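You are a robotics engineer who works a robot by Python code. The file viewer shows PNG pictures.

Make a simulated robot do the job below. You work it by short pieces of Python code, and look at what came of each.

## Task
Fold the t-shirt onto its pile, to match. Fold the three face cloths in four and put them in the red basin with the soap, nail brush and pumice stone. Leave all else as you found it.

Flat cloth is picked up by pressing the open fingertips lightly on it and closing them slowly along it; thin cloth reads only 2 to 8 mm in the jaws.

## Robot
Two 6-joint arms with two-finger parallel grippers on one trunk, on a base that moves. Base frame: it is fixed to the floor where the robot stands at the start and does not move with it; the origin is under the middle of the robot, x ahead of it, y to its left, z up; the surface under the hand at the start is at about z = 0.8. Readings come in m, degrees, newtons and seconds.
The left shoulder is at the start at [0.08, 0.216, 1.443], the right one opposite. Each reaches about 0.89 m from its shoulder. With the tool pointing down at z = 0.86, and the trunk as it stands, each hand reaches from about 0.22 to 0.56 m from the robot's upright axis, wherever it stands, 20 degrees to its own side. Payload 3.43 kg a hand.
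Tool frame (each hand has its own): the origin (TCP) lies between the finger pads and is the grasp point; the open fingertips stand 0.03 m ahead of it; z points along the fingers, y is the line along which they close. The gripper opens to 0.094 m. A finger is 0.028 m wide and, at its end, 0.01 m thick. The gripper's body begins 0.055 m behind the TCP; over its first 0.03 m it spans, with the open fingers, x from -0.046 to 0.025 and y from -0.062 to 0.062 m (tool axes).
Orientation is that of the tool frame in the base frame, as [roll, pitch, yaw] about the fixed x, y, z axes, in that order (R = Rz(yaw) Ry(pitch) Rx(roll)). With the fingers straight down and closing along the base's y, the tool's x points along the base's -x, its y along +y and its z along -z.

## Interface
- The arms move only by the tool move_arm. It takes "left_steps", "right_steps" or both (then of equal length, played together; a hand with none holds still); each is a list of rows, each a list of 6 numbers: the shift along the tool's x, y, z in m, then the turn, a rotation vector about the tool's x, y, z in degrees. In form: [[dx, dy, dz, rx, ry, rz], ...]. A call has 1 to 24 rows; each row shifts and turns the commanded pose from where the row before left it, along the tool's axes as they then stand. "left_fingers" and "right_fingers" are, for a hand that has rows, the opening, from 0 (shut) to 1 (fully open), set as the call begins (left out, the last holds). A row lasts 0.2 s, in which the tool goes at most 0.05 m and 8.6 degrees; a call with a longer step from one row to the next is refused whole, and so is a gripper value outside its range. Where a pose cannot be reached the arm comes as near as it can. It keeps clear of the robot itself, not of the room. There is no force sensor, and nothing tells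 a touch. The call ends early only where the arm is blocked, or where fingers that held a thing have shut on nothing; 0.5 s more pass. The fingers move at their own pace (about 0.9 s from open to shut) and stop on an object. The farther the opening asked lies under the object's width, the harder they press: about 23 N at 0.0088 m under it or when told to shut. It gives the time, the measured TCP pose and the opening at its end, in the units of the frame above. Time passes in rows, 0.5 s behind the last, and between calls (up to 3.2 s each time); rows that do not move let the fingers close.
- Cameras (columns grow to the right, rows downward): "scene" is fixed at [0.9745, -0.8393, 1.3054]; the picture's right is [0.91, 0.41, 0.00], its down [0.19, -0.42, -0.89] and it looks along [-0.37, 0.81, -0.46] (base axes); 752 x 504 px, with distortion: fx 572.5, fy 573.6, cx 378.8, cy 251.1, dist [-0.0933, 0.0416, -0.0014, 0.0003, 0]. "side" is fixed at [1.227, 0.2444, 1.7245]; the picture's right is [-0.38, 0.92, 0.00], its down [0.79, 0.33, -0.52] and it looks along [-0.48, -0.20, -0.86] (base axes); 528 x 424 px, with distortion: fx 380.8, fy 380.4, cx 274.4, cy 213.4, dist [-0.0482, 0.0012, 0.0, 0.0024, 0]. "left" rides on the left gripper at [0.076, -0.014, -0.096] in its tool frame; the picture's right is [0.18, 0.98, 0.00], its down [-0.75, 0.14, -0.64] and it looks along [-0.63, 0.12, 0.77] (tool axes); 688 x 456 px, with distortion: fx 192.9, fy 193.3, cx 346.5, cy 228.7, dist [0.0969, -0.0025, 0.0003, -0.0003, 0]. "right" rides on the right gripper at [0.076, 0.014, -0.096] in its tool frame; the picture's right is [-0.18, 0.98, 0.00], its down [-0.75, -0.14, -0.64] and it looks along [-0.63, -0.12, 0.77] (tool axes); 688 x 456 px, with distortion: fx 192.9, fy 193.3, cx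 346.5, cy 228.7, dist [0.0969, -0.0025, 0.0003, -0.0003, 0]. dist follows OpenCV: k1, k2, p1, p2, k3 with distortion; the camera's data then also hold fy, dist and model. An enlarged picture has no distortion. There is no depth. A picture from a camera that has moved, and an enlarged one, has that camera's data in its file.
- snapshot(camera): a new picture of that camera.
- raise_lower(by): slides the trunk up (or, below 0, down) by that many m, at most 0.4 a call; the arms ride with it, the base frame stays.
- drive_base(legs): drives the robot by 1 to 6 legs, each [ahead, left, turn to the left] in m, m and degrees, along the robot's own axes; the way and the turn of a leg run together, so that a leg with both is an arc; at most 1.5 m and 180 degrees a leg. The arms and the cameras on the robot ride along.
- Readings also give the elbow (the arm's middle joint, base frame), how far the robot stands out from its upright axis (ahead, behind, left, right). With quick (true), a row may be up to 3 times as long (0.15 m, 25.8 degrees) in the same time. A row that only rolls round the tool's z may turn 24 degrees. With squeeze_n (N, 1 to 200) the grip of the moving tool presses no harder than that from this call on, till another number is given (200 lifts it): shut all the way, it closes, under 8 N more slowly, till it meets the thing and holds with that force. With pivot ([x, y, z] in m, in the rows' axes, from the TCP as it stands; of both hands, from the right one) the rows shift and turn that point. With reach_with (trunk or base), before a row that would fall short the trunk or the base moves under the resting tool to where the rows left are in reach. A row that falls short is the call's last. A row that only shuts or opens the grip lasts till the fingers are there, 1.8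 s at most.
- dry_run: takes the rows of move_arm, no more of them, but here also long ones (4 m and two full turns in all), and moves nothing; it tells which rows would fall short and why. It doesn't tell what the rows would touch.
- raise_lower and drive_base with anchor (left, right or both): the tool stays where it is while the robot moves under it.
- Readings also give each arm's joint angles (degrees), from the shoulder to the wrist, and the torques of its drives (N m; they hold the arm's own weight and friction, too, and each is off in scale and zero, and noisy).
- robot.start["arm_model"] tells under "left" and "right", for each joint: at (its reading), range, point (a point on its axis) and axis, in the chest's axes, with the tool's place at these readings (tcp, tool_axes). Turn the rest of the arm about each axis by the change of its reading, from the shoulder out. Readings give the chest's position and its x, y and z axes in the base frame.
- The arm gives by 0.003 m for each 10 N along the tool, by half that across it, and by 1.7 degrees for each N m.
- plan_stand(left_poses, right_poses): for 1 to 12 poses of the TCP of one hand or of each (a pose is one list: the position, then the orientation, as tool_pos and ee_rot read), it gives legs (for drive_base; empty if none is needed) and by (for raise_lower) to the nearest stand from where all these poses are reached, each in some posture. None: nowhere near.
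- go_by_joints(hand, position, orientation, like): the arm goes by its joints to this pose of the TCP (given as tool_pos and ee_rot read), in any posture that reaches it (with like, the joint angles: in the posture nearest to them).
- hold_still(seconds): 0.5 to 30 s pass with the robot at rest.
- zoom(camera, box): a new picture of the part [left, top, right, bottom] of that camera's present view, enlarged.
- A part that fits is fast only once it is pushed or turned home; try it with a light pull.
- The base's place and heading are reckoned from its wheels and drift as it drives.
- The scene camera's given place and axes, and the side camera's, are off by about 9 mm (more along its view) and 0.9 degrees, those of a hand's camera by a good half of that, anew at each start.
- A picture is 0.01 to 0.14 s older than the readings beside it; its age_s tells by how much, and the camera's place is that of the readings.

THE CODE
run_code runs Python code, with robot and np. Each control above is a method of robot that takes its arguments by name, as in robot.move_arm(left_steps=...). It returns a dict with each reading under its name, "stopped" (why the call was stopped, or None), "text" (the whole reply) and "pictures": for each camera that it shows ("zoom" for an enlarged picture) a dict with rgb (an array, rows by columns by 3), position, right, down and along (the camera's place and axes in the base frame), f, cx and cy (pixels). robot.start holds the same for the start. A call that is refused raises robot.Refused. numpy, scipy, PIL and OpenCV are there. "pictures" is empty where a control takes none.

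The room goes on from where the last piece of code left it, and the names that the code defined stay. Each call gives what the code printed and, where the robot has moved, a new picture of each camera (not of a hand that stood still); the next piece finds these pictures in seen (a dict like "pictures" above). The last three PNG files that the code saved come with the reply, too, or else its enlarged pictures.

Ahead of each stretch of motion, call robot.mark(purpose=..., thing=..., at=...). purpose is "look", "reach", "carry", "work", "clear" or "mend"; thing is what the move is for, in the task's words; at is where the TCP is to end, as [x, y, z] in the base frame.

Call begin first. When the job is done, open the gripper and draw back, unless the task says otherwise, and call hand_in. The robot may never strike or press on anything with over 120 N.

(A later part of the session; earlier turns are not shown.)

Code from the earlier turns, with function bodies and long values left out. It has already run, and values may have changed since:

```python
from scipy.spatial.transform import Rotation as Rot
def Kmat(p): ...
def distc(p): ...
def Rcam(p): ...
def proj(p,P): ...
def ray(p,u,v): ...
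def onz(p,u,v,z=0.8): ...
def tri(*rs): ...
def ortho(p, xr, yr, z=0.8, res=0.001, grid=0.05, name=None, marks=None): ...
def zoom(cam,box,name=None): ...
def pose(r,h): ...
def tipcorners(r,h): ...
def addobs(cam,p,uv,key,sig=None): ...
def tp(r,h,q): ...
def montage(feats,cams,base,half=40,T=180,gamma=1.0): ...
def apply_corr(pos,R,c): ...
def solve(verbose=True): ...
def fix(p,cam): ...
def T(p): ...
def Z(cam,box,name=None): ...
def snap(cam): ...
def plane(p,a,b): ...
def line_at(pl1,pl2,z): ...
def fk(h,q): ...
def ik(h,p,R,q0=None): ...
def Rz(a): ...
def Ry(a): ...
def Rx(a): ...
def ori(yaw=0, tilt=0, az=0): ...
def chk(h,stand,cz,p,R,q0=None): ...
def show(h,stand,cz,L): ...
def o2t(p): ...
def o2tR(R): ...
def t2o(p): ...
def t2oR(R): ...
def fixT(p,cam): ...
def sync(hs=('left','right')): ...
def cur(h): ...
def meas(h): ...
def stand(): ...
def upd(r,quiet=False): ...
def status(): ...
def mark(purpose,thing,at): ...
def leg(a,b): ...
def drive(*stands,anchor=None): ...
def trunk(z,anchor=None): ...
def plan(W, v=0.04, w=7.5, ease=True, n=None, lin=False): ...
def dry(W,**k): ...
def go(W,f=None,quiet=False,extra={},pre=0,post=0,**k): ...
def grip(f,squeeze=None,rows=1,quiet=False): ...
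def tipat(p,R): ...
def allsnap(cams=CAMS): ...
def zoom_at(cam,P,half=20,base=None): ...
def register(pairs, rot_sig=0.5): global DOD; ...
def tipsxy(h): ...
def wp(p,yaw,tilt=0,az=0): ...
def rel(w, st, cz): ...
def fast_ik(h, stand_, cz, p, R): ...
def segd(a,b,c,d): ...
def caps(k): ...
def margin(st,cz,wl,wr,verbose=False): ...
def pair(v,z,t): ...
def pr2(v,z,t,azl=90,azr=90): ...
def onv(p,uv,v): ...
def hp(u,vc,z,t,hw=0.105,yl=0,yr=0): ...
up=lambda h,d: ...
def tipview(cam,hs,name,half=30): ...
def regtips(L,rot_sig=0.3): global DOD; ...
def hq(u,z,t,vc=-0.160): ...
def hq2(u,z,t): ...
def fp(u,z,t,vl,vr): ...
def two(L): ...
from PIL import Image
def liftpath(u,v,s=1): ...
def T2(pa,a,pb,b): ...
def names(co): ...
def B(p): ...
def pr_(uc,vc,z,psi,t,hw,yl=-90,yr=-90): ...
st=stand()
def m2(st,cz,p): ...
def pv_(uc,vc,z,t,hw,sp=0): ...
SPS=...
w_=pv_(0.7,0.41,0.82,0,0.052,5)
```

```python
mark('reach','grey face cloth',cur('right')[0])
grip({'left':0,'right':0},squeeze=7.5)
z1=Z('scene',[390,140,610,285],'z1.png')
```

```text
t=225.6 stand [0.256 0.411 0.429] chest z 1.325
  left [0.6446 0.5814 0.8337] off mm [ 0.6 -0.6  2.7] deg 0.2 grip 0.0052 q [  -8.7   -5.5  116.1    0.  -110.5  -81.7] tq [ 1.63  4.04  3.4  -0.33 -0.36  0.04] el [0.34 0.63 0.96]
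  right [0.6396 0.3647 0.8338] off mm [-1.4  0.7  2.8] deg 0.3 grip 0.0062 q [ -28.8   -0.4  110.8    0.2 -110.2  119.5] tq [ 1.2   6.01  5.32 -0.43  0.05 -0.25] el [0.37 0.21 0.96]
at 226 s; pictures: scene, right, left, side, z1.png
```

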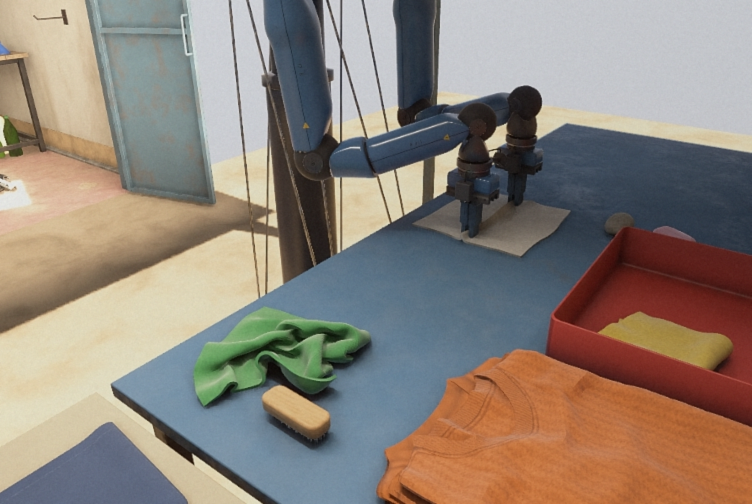

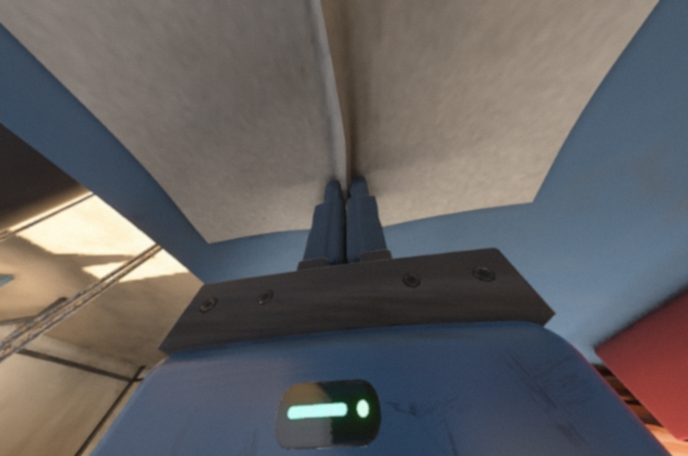

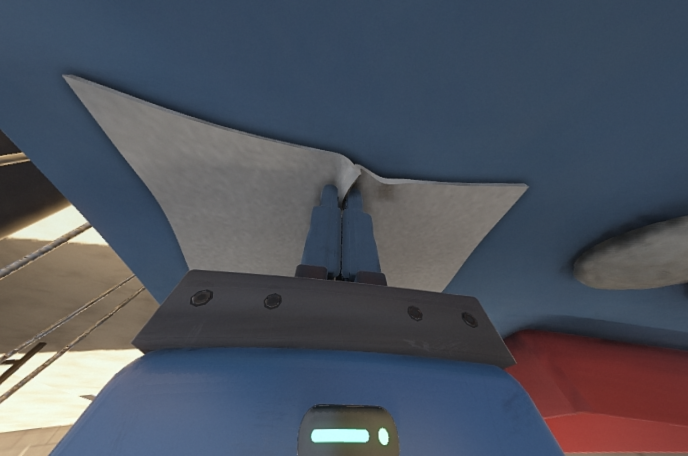

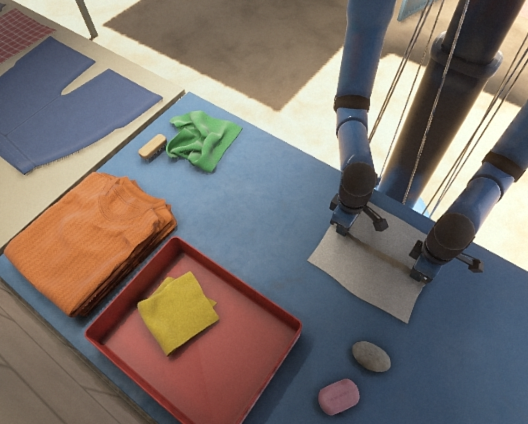

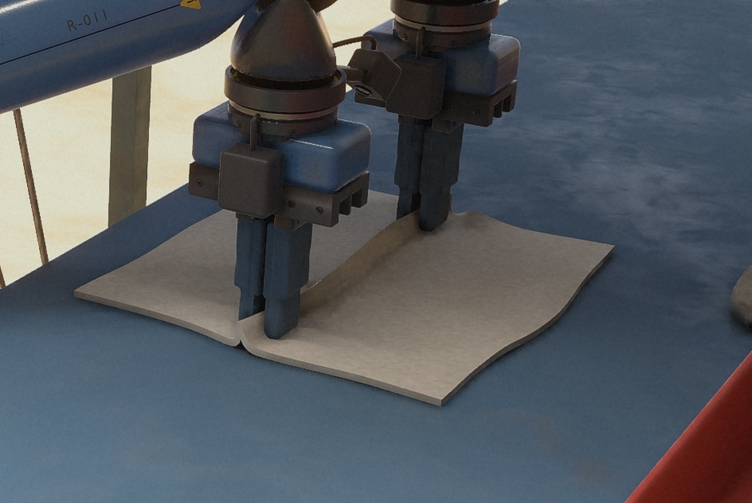

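```python
mark('work','grey face cloth',(0.641,0.364,0.971))
grip({'left':0,'right':0},squeeze=200,quiet=True)
trunk(1.465)
z1=Z('scene',[380,100,600,260],'z1.png')
z2=Z('side',[290,170,470,315],'z2.png')
```

```text
t=228.1 stand [0.256 0.411 0.529] chest z 1.464
  left [0.6442 0.5814 0.97  ] off mm [0. 0. 0.] deg 0.0 grip 0.0051 q [  -8.7   -5.6  115.8    0.1 -110.4  -81.6] tq [ 0.42  6.85  6.46 -0.11 -0.12  0.02] el [0.34 0.63 1.1 ]
  right [0.6404 0.3646 0.9695] off mm [0. 0. 0.] deg 0.0 grip 0.0048 q [ -28.8   -0.5  110.3    0.2 -109.7  119.5] tq [ 0.82  8.89  8.17 -0.17 -0.24 -0.23] el [0.37 0.21 1.1 ]
at 229 s; pictures: scene, right, left, side, z1.png, z2.png
```

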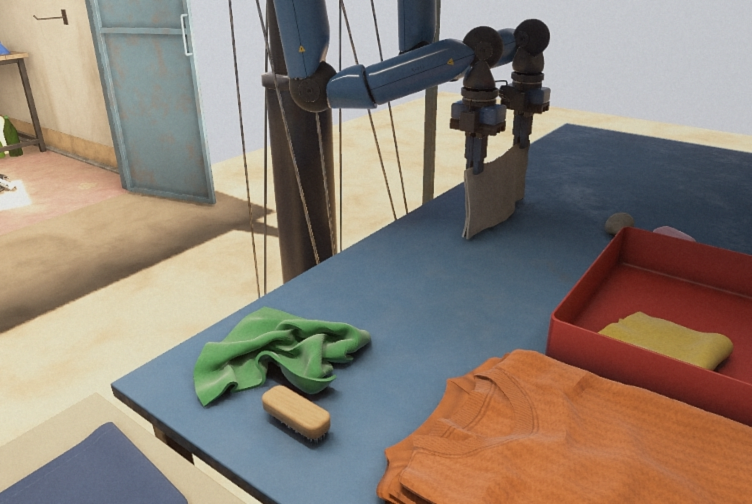

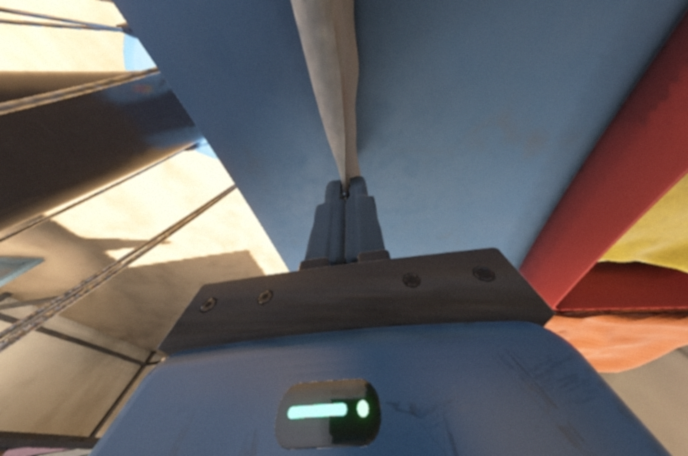

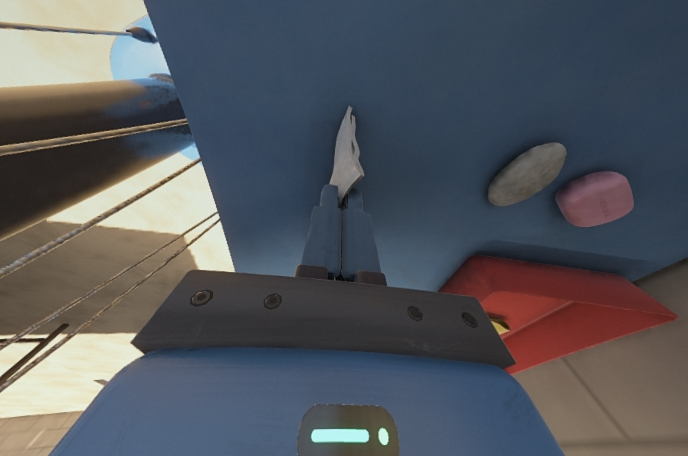

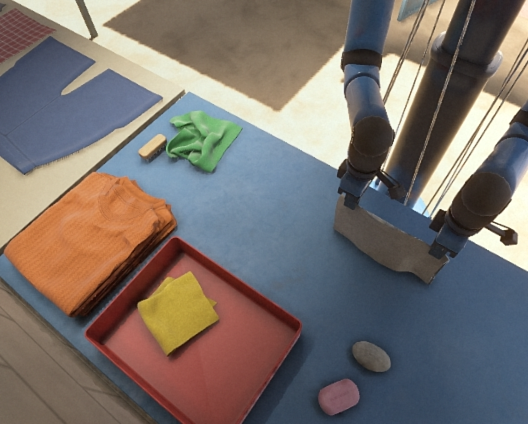

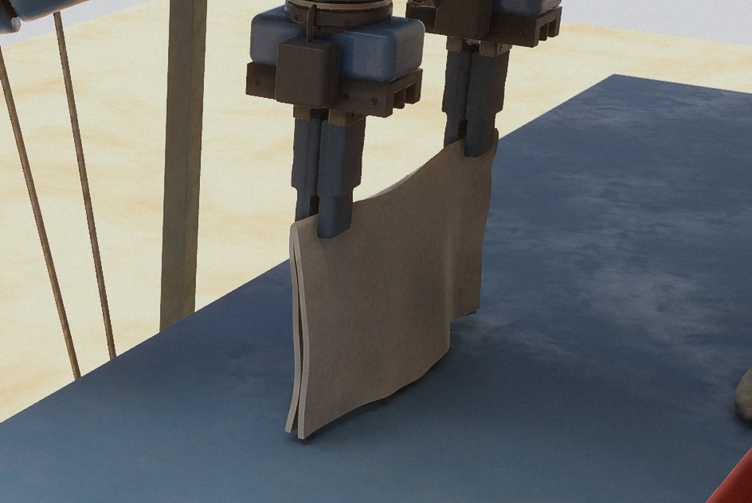

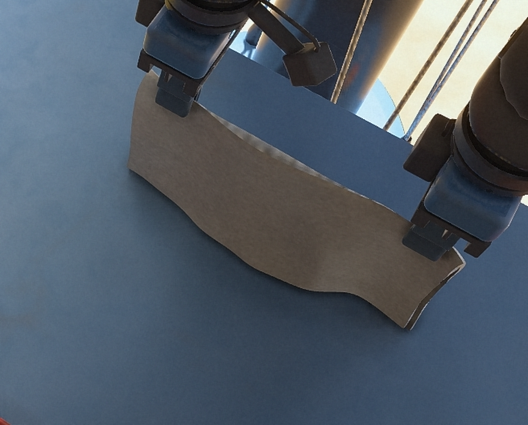

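```python
hw=0.1097
R1=[(0.645,0.455,0.951,10,0),(0.65,0.42,0.952,25,0),(0.655,0.385,0.952,40,-2),(0.658,0.35,0.952,55,-5),(0.66,0.315,0.952,70,-8),(0.66,0.285,0.95,82,-10),(0.66,0.268,0.944,90,-12)]
R2=[(0.66,0.275,0.934,90,-14),(0.66,0.31,0.917,90,-16),(0.66,0.35,0.882,90,-18),(0.66,0.388,0.845,90,-20),(0.66,0.412,0.821,90,-20)]
Ls=[pr_(*a_,hw) for a_ in R1+R2]
for p_ in Ls: margin(stand(),1.464,*p_,verbose=True)
r=dry(two(Ls)); print(r['text'][:400])
```

```text
lbend 0.007 {'left': [-13, -7, 119, 112], 'right': [-24, 2, 110, 112]} 0.063
lbend 0.006 {'left': [-22, -9, 121, 112], 'right': [-19, 5, 106, 111]} 0.063
lbend 0.004 {'left': [-31, -7, 120, 113], 'right': [-15, 10, 100, 112]} 0.063
rbend 0.007 {'left': [-39, -5, 117, 112], 'right': [-14, 14, 95, 112]} 0.061
rbend 0.01 {'left': [-47, -1, 113, 108], 'right': [-14, 16, 91, 112]} 0.015
arms -0.026 {'left': [-53, 3, 108, 104], 'right': [-14, 16, 90, 110]} -0.026
arms -0.05 {'left': [-56, 5, 104, 99], 'right': [-15, 15, 90, 108]} -0.05
arms -0.044 {'left': [-54, 2, 105, 96], 'right': [-17, 16, 87, 107]} -0.044
arms -0.025 {'left': [-50, -3, 108, 92], 'right': [-22, 18, 81, 105]} -0.025
arms 0.0 {'left': [-44, -9, 107, 85], 'right': [-27, 22, 68, 98]} 0.0
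arms 0.027 {'left': [-37, -14, 104, 78], 'right': [-32, 29, 50, 90]} 0.027
lbody 0.035 {'left': [-32, -15, 100, 75], 'right': [-34, 35, 33, 81]} 0.046
19 rows: left hand would fall short: row 12, 13 (row 12: the arm would meet the other arm; short by 0.019 m and 4.0 degrees; another posture of the arm reaches the last pose; with reach_with the robot looks for a place from which the rows are in reach)
right hand would fall short: row 13, 14 (row 13: the arm would meet the other arm; short by 0.002 m and 4.0 degrees; another posture of the arm reaches the last pose; with reach_with the robot looks for a place from which the rows are in reach)
left hand would fall short: row 12, 13 (row 12: the arm would meet the other arm; short by 0.019 m and 4.0 degrees; another posture of the arm reaches the last pose; with reach_with the robot looks for a place from which the rows are in reach)
right hand would fall short: row 13, 14 (row 13: the arm would meet the other arm; short by 0.002 m and 4.0 degrees; another posture of the arm reaches the
at 230 s; pictures: scene, side
```

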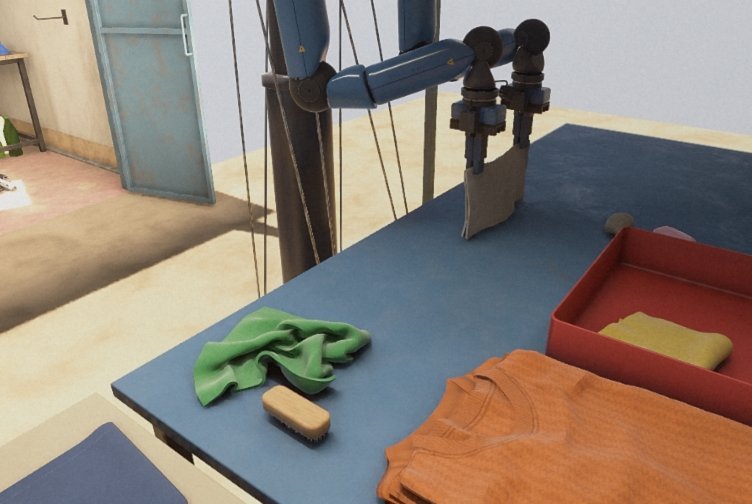

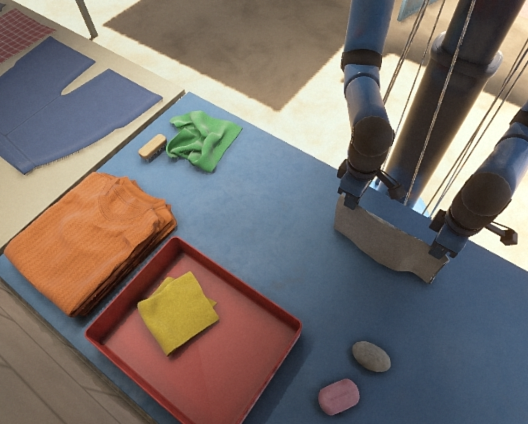

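```python
R1=[(0.645,0.482,0.951,10,0),(0.65,0.497,0.952,25,0),(0.655,0.512,0.952,40,2),(0.658,0.53,0.952,55,4),(0.66,0.548,0.952,70,6),(0.66,0.565,0.95,82,8),(0.66,0.574,0.944,90,8)]
R2=[(0.66,0.567,0.934,90,8),(0.66,0.532,0.917,90,8),(0.66,0.492,0.882,90,6),(0.66,0.454,0.845,90,3),(0.66,0.43,0.821,90,0)]
Ls=[pr_(*a_,hw) for a_ in R1+R2]
for p_ in Ls: margin(stand(),1.464,*p_,verbose=True)
r=dry(two(Ls)); print(r['text'][:400])
margin(stand(),1.464,*pv_(0.66,0.49,0.804,0,0.053,2),verbose=True)
```

```text
lbend 0.007 {'left': [-8, -8, 120, 112], 'right': [-28, 4, 107, 111]} 0.063
lbend 0.007 {'left': [-7, -12, 124, 112], 'right': [-29, 10, 100, 110]} 0.063
lbend 0.015 {'left': [-9, -16, 127, 110], 'right': [-30, 15, 93, 106]} 0.063
lbend 0.02 {'left': [-13, -19, 129, 109], 'right': [-32, 20, 85, 102]} 0.063
lbend 0.017 {'left': [-17, -20, 130, 110], 'right': [-34, 26, 77, 98]} 0.063
lbend 0.01 {'left': [-21, -19, 129, 111], 'right': [-36, 30, 69, 93]} 0.051
lbend 0.009 {'left': [-22, -18, 127, 112], 'right': [-38, 34, 61, 90]} 0.033
lbend 0.015 {'left': [-24, -18, 125, 110], 'right': [-38, 33, 61, 89]} 0.032
lbend 0.022 {'left': [-31, -16, 121, 109], 'right': [-35, 29, 65, 89]} 0.024
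arms 0.016 {'left': [-37, -14, 113, 102], 'right': [-32, 26, 64, 86]} 0.016
arms 0.013 {'left': [-41, -11, 104, 95], 'right': [-29, 25, 59, 82]} 0.013
arms 0.016 {'left': [-43, -10, 98, 89], 'right': [-28, 25, 55, 79]} 0.016
18 rows: every row is in reach
every row is in reach
arms 0.011 {'left': [-14, -3, 88, 85], 'right': [-35, 8, 76, 83]} 0.011
at 230 s; pictures: scene, side
```

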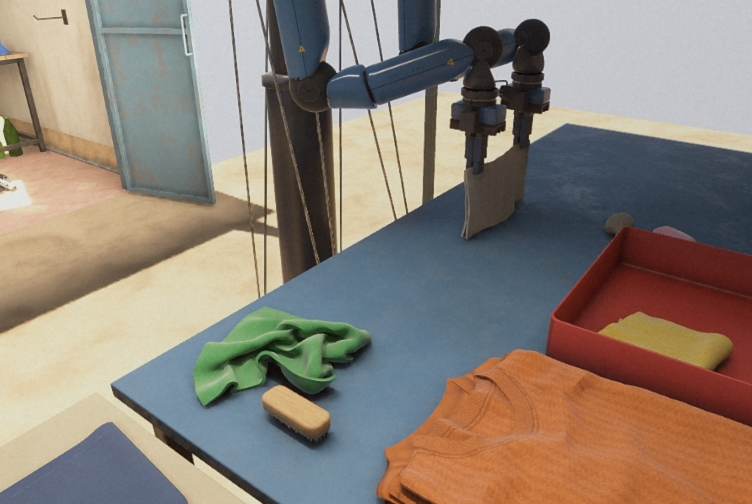

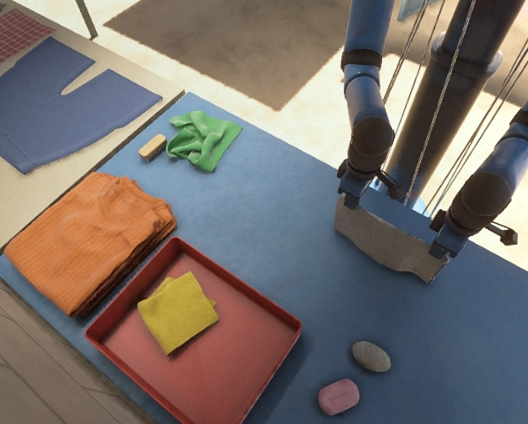

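```python
mark('work','grey face cloth',Ls[-1][1][0])
go(two(Ls))
z1=Z('scene',[380,130,620,290],'z1.png')
z2=Z('side',[290,180,470,345],'z2.png')
```

```text
t=233.7 stand [0.256 0.411 0.529] chest z 1.464
  left [0.5505 0.4306 0.8518] off mm [0.2 0.6 0.8] deg 0.5 grip 0.0044 q [-43.2 -10.   98.7  -0.5 -88.6  42.7] tq [ 0.52  4.18  6.31  0.47 -0.26 -0.01] el [0.32 0.64 1.1 ]
  right [0.7693 0.4295 0.8509] off mm [-0.4 -0.5 -0.1] deg 0.2 grip 0.0044 q [-28.1  24.6  54.9   0.1 -79.5  28.4] tq [ 0.6  16.49  8.55 -0.47  0.16 -0.26] el [0.5  0.28 1.15]
at 234 s; pictures: scene, right, left, side, z1.png, z2.png
```

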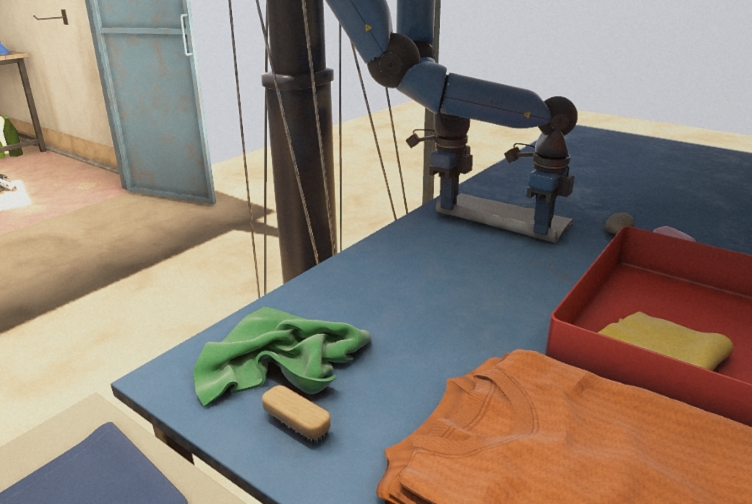

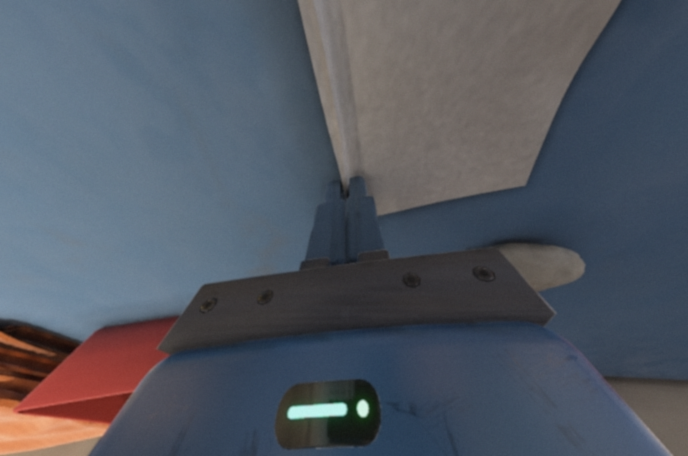

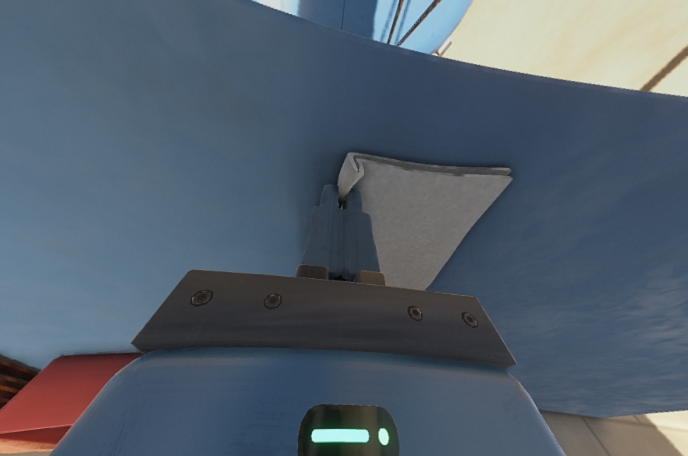

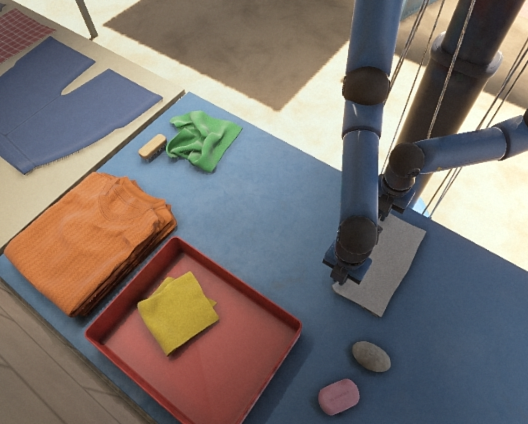

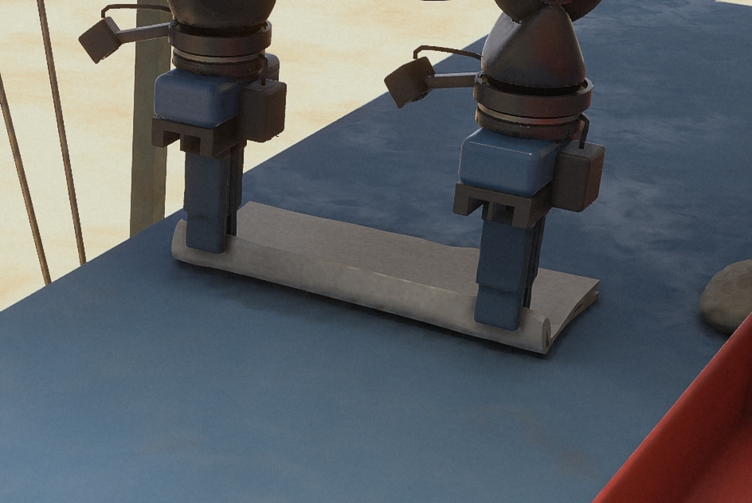

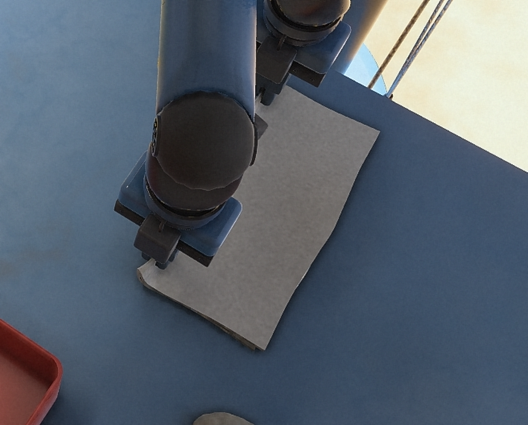

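```python
Ls=[pr_(0.66,0.408,0.823,90,-5,hw)]
mark('clear','grey face cloth',Ls[-1][1][0])
r=dry(two(Ls)); print(r['text'][:100])
go(two(Ls),f={'left':0.062,'right':0.062},pre=1,post=1,quiet=True)
Ls=[(wp((0.552,0.43,0.845),-5),wp((0.768,0.41,0.845),10)),
    (wp((0.575,0.53,0.85),-45),wp((0.74,0.405,0.85),50)),
    (wp((0.635,0.555,0.843),-80),wp((0.685,0.415,0.843),82)),
    pv_(0.66,0.487,0.832,0,0.057,2)]
for p_ in Ls: margin(stand(),1.464,*p_,verbose=True)
r=dry(two(Ls)); print(r['text'][:400])
if 'every row' in r['text']:
    mark('reach','grey face cloth',Ls[-1][1][0])
    go(two(Ls))
    z1=Z('scene',[380,130,620,290],'z1.png')
    z2=Z('side',[290,180,470,345],'z2.png')
```

```text
1 rows: every row is in reach
every row is in reach
arms 0.017 {'left': [-43, -10, 103, 93], 'right': [-26, 21, 65, 86]} 0.017
lbody 0.044 {'left': [-23, -15, 108, 93], 'right': [-27, 16, 73, 89]} 0.074
lbody 0.034 {'left': [-14, -7, 100, 93], 'right': [-32, 9, 82, 91]} 0.042
arms 0.019 {'left': [-14, -3, 94, 90], 'right': [-34, 6, 83, 88]} 0.019
14 rows: every row is in reach
every row is in reach
t=238.4 stand [0.256 0.411 0.529] chest z 1.464
  left [0.6605 0.5449 0.8632] off mm [ 0.5 -0.2  1.2] deg 0.4 grip 0.0617 q [-13.4  -3.6  94.4   1.8 -90.2 -77.2] tq [0.89 7.02 6.86 0.06 0.01 0.03] el [0.35 0.62 1.1 ]
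  right [0.6598 0.4288 0.8619] off mm [-0.2 -0.1 -0.1] deg 0.3 grip 0.0624 q [-34.8   6.3  82.9   1.5 -88.3 -54.8] tq [ 0.92 10.44  8.13  0.04 -0.03 -0.2 ] el [0.4  0.24 1.11]
at 238 s; pictures: scene, right, left, side, z1.png, z2.png
```

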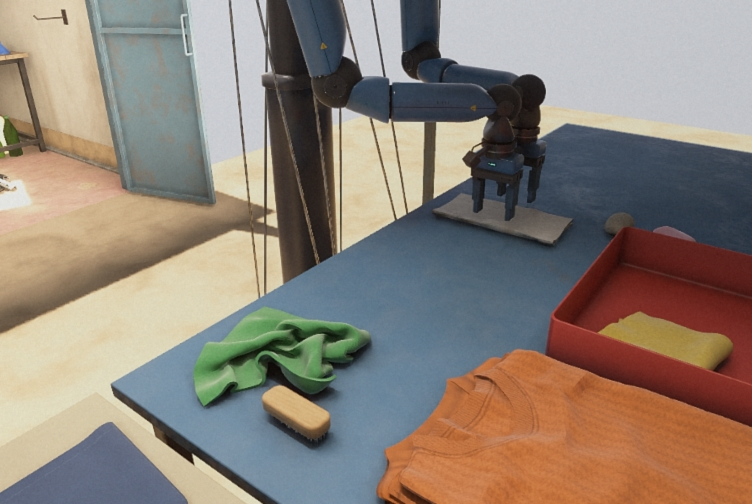

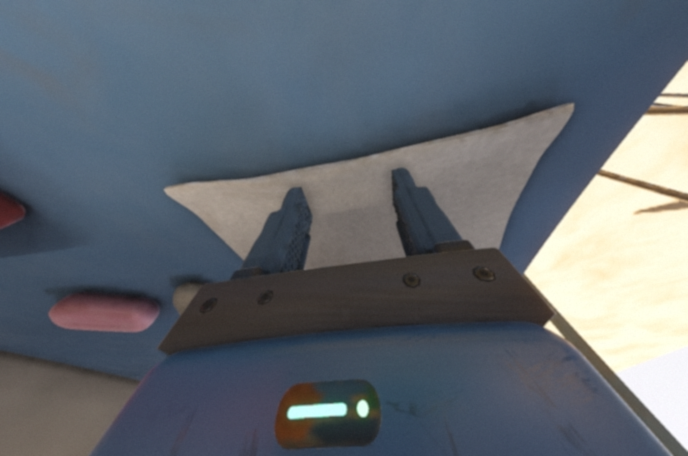

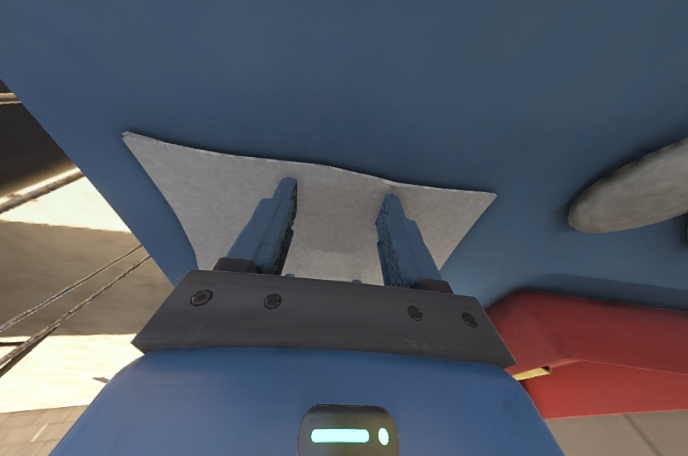

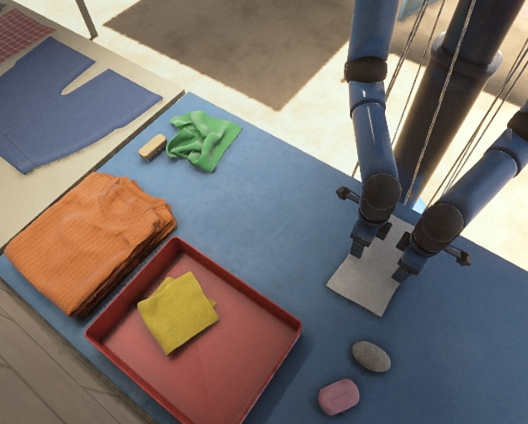

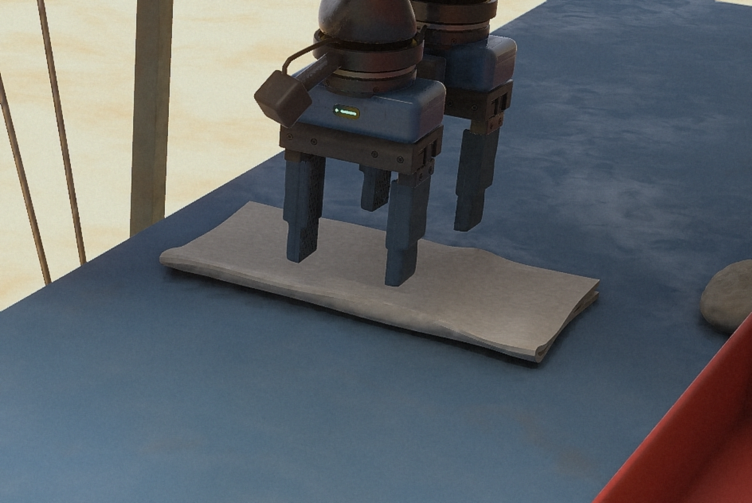

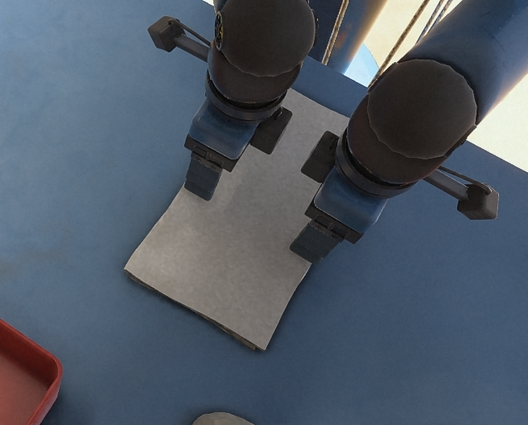

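```python
pl=Z('left',[100,90,540,300]); prr=Z('right',[140,70,600,300])
ortho(pl,(0.49,0.83),(0.44,0.60),z=0.808,name='o1.png',res=0.0005,grid=0.025,marks=tipsxy('left'))
ortho(prr,(0.49,0.83),(0.37,0.53),z=0.808,name='o2.png',res=0.0005,grid=0.025,marks=tipsxy('right'))
ortho(z2,(0.49,0.83),(0.37,0.60),z=0.808,name='o3.png',res=0.0005,grid=0.025)
im=np.hstack([np.array(Image.open(n_).convert('RGB')) for n_ in ('o1.png','o2.png','o3.png')]); Image.fromarray(im).save('o4.png')
import os
for n_ in ('o1.png','o2.png','o3.png'): os.remove(n_)
```

```text
at 238 s; pictures: o4.png
```

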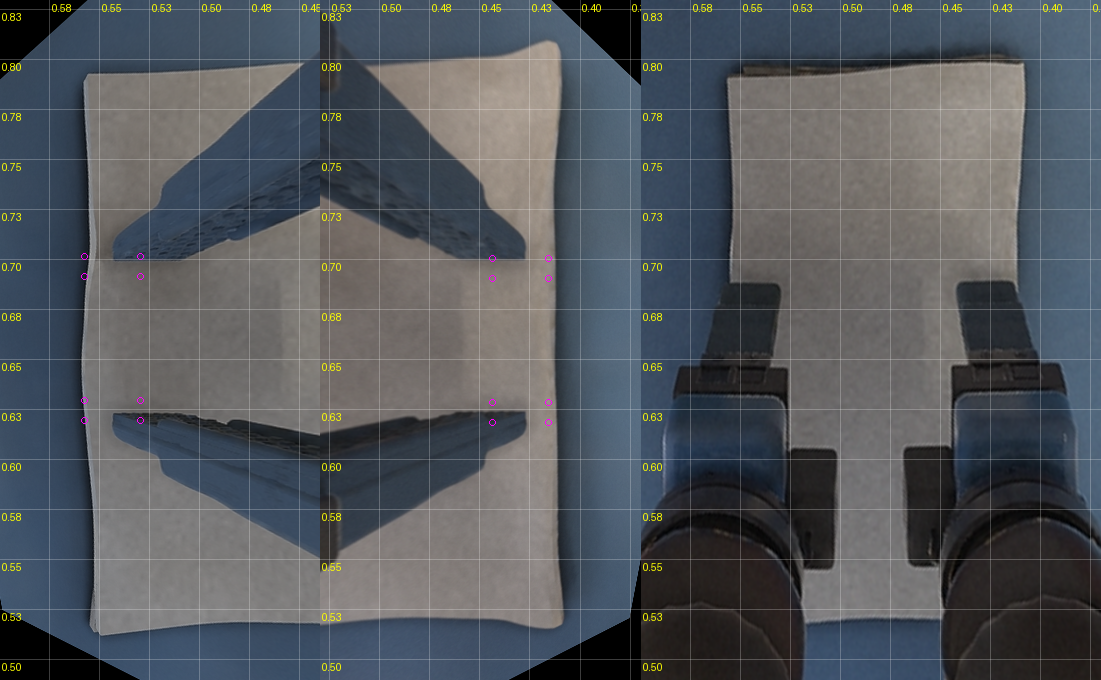

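```python
def pv2(uc,vc,z,t,hw=0.0495,sp=2,psi=0):
    l_,r_=pv_(0,0,0,t,hw,sp)
    Rp=Rot.from_rotvec([0,0,np.radians(psi)]).as_matrix()
    o_=np.array([uc,vc,z])
    return ((o_+Rp@l_[0],Rp@l_[1]),(o_+Rp@r_[0],Rp@r_[1]))
Ls=[pv2(0.6568,0.4835,0.818,0,psi=2),pv2(0.6568,0.4835,0.8048,0,psi=2)]
r=dry(two(Ls)); print(r['text'][:200])
if 'every row' in r['text']:
    mark('reach','grey face cloth',Ls[-1][1][0])
    go(two(Ls))
    dz=[(meas(h)[0]-cur(h)[0])[2] for h in ('left','right')]
    print(dz)
    if min(dz)>0.0015 and max(dz)<0.005:
        grip({'left':0,'right':0},squeeze=7.5)
    z1=Z('scene',[400,150,600,283],'z1.png')
    z2=Z('side',[290,180,470,345],'z2.png')
```

```text
1 rows: every row is in reach
every row is in reach
t=239.1 stand [0.256 0.411 0.529] chest z 1.465
  left [0.655  0.5343 0.8378] off mm [0.  0.3 3. ] deg 0.4 grip 0.0617 q [-15.5  -3.4  89.5   1.7 -85.2 -73.2] tq [-0.21  5.68  4.91  0.35 -0.04  0.05] el [0.35 0.62 1.1 ]
  right [0.6594 0.4329 0.8381] off mm [ 0.8 -0.   3.3] deg 0.3 grip 0.0621 q [-35.3   7.5  77.    1.5 -83.6 -56.5] tq [-0.25  8.79  5.7   0.23  0.11 -0.2 ] el [0.41 0.24 1.11]
[np.float64(0.0030182751894271), np.float64(0.003318275189427067)]
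t=244.5 stand [0.256 0.411 0.529] chest z 1.464
  left [0.655  0.5336 0.8372] off mm [-0.  -0.5  2.4] deg 0.4 grip 0.0134 q [-15.3  -3.3  89.4   2.1 -85.2 -73.5] tq [ 0.97  6.87  5.38 -0.11  0.25 -0.03] el [0.35 0.62 1.1 ]
  right [0.6586 0.4335 0.838 ] off mm [0.1 0.5 3.2] deg 0.4 grip 0.0218 q [-35.5   7.2  77.3   1.4 -83.3 -56.2] tq [ 0.65  8.    5.6  -0.07  0.1  -0.18] el [0.41 0.24 1.11]
at 244 s; pictures: scene, right, left, side, z1.png, z2.png
```

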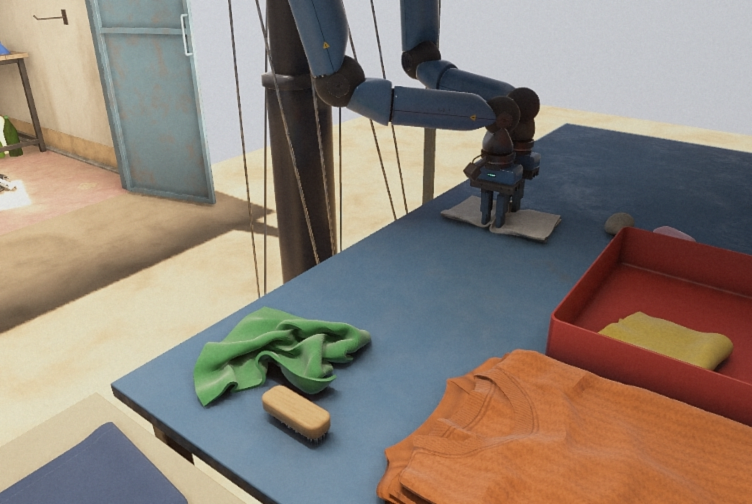

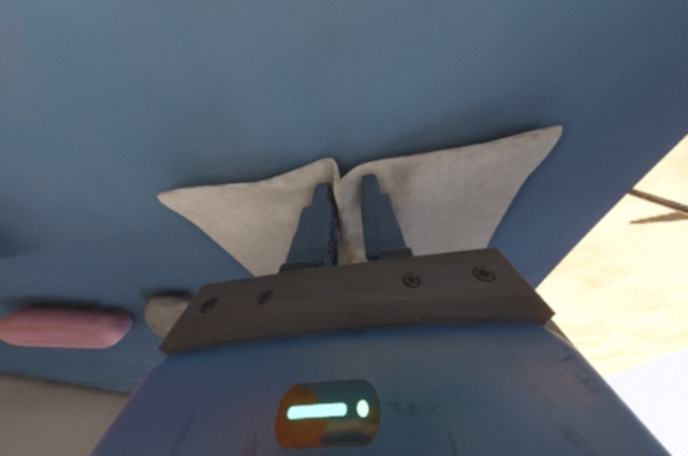

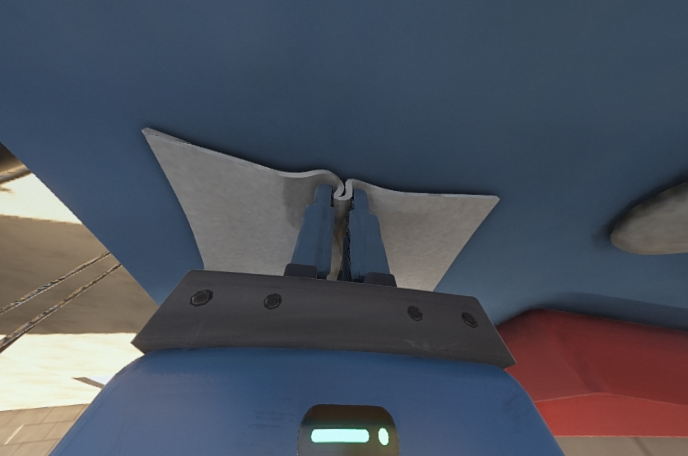

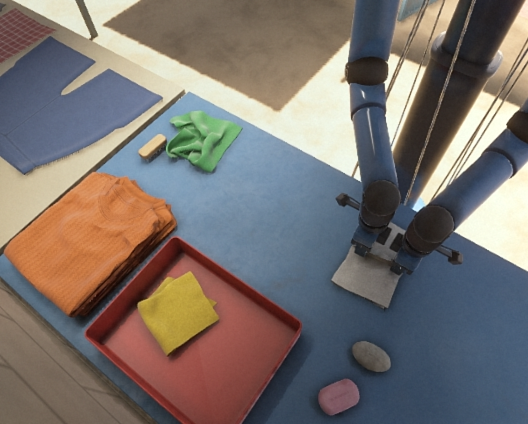

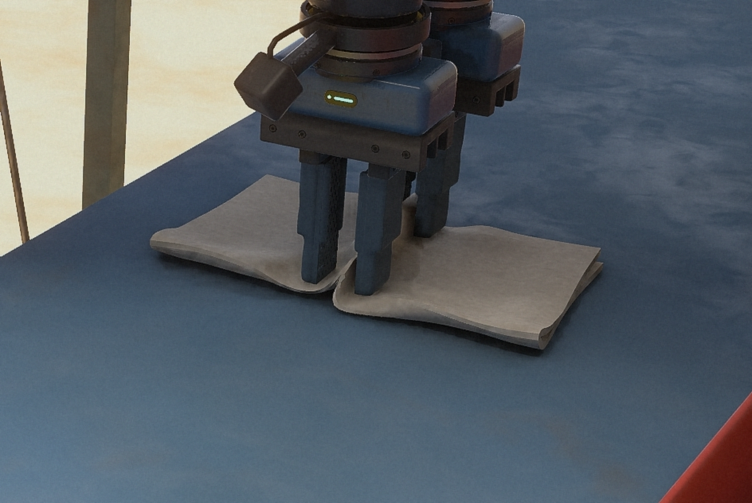

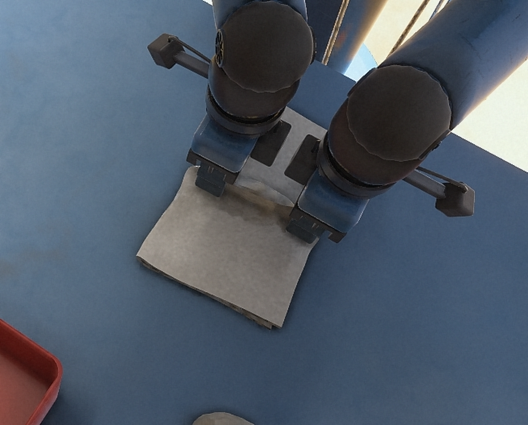

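```python
Ls=[pv2(0.6568,0.4835,0.86,0,psi=2),pv2(0.66,0.4835,0.925,3,psi=2),pv2(0.70,0.47,0.955,10,psi=1),pv2(0.78,0.44,0.958,19),pv2(0.835,0.422,0.953,24)]
print([m2(stand(),1.464,p_) for p_ in Ls])
r=dry(two(Ls)); print(r['text'][:200])
if 'every row' in r['text']:
    mark('work','grey face cloth',Ls[-1][1][0])
    go(two(Ls),f={'left':0,'right':0},extra={'squeeze_n':200},pre=3)
    z1=Z('scene',[480,110,700,280],'z1.png')
    z2=Z('side',[260,220,440,385],'z2.png')
```

```text
[(0.036, 0.028), (0.036, 0.027), (0.038, 0.031), (0.049, 0.045), (0.062, 0.06)]
9 rows: every row is in reach
every row is in reach
t=247.9 stand [0.256 0.411 0.429] chest z 1.464
  left [0.8225 0.4722 0.982 ] off mm [-0.3 -0.4  1.6] deg 0.1 grip 0.0088 q [-20.5  12.4  93.4  -6.2 -82.6 -70.9] tq [ 0.75 13.09  7.08 -0.17  0.59 -0.01] el [0.44 0.59 1.12]
  right [0.8246 0.372  0.9807] off mm [1.7 0.6 0.3] deg 0.3 grip 0.0097 q [-22.5  13.5  91.7  -7.3 -82.4 -68.2] tq [ 0.53 13.67  8.51 -0.34  0.45 -0.25] el [0.45 0.24 1.12]
at 249 s; pictures: scene, right, left, side, z1.png, z2.png
```

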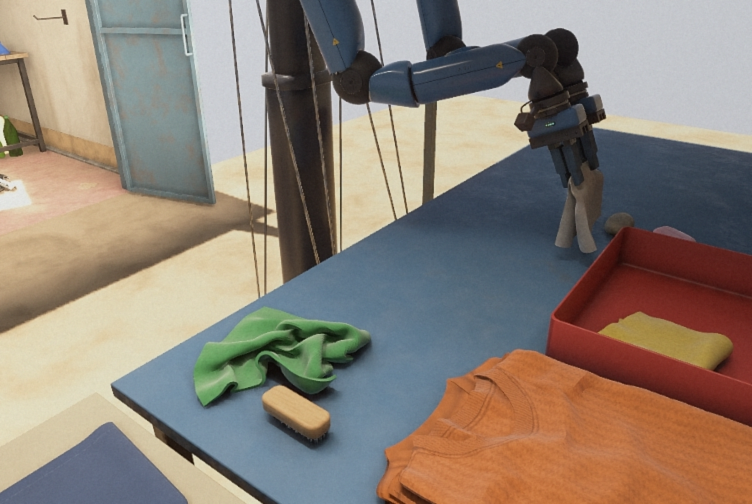

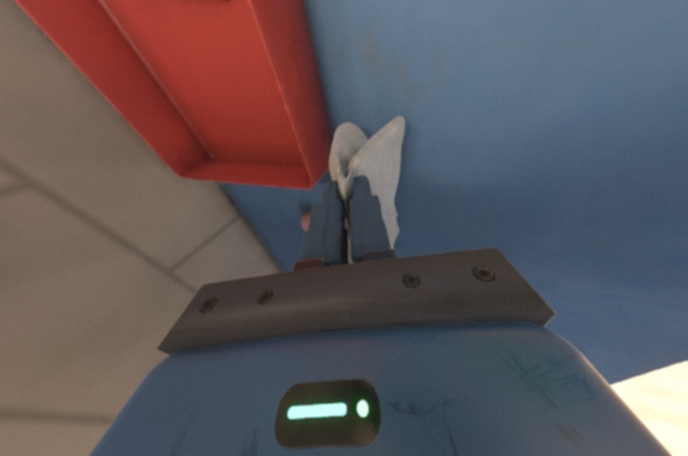

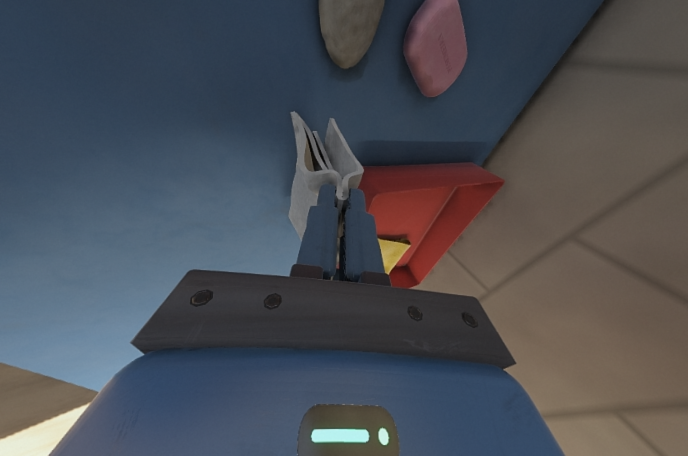

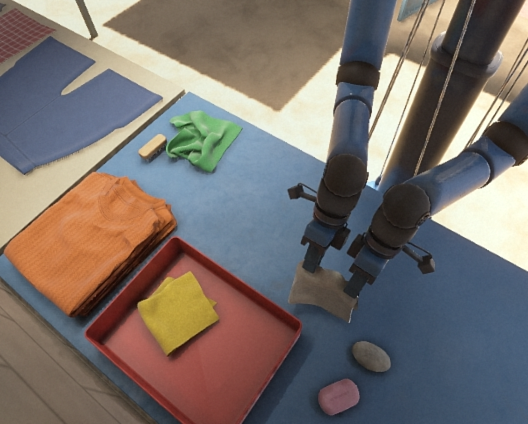

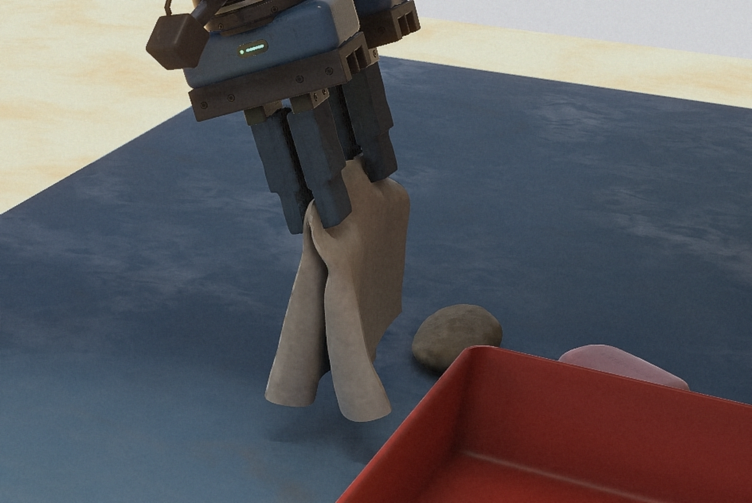

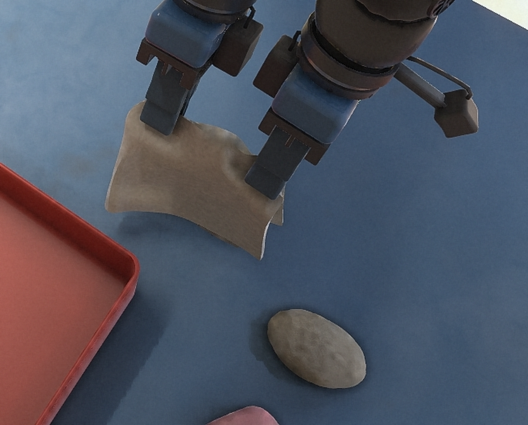

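```python
print(m2((0.256,0.322,0),1.29,pv2(0.835,0.333,0.953,24)))
mark('carry','grey face cloth',(0.823,0.283,0.98))
drive((0.258,0.322,0.0))
trunk(1.29,anchor='both')
zs_=tipview('side',['left','right'],'z1.png',half=45)
z2=Z('left',[340,120,560,270],'z2.png')
z3=Z('right',[40,20,340,220],'z3.png')
```

```text
(0.012, 0.014)
t=250.5 stand [0.261 0.316 0.129] chest z 1.464
  left [0.8247 0.3734 0.9822] off mm [0. 0. 0.] deg 0.0 grip 0.0088 q [-20.6  12.2  93.6  -6.3 -82.3 -70.8] tq [ 1.14 12.53  6.94 -0.22  0.58 -0.04] el [0.45 0.49 1.12]
  right [0.8257 0.2734 0.9805] off mm [0. 0. 0.] deg 0.0 grip 0.0097 q [-22.4  13.4  91.8  -7.3 -82.3 -68.3] tq [ 0.21 13.43  8.95 -0.25  0.52 -0.26] el [0.45 0.15 1.12]
t=253.9 stand [0.259 0.319 0.229] chest z 1.293
  left [0.8243 0.3765 0.9818] off mm [0. 0. 0.] deg 0.0 grip 0.0088 q [ -20.6   22.9  111.4   -6.7 -110.6  -74. ] tq [ 1.35 15.51  5.53 -0.02  0.7  -0.08] el [0.5  0.47 0.97]
  right [0.8258 0.2767 0.9815] off mm [0. 0. 0.] deg 0.0 grip 0.0097 q [ -22.5   24.   109.7   -7.8 -110.5  -71.9] tq [ 0.68 14.84  7.64 -0.23  0.54 -0.25] el [0.51 0.17 0.98]
at 255 s; pictures: scene, right, left, side, z1.png, z2.png, z3.png
```

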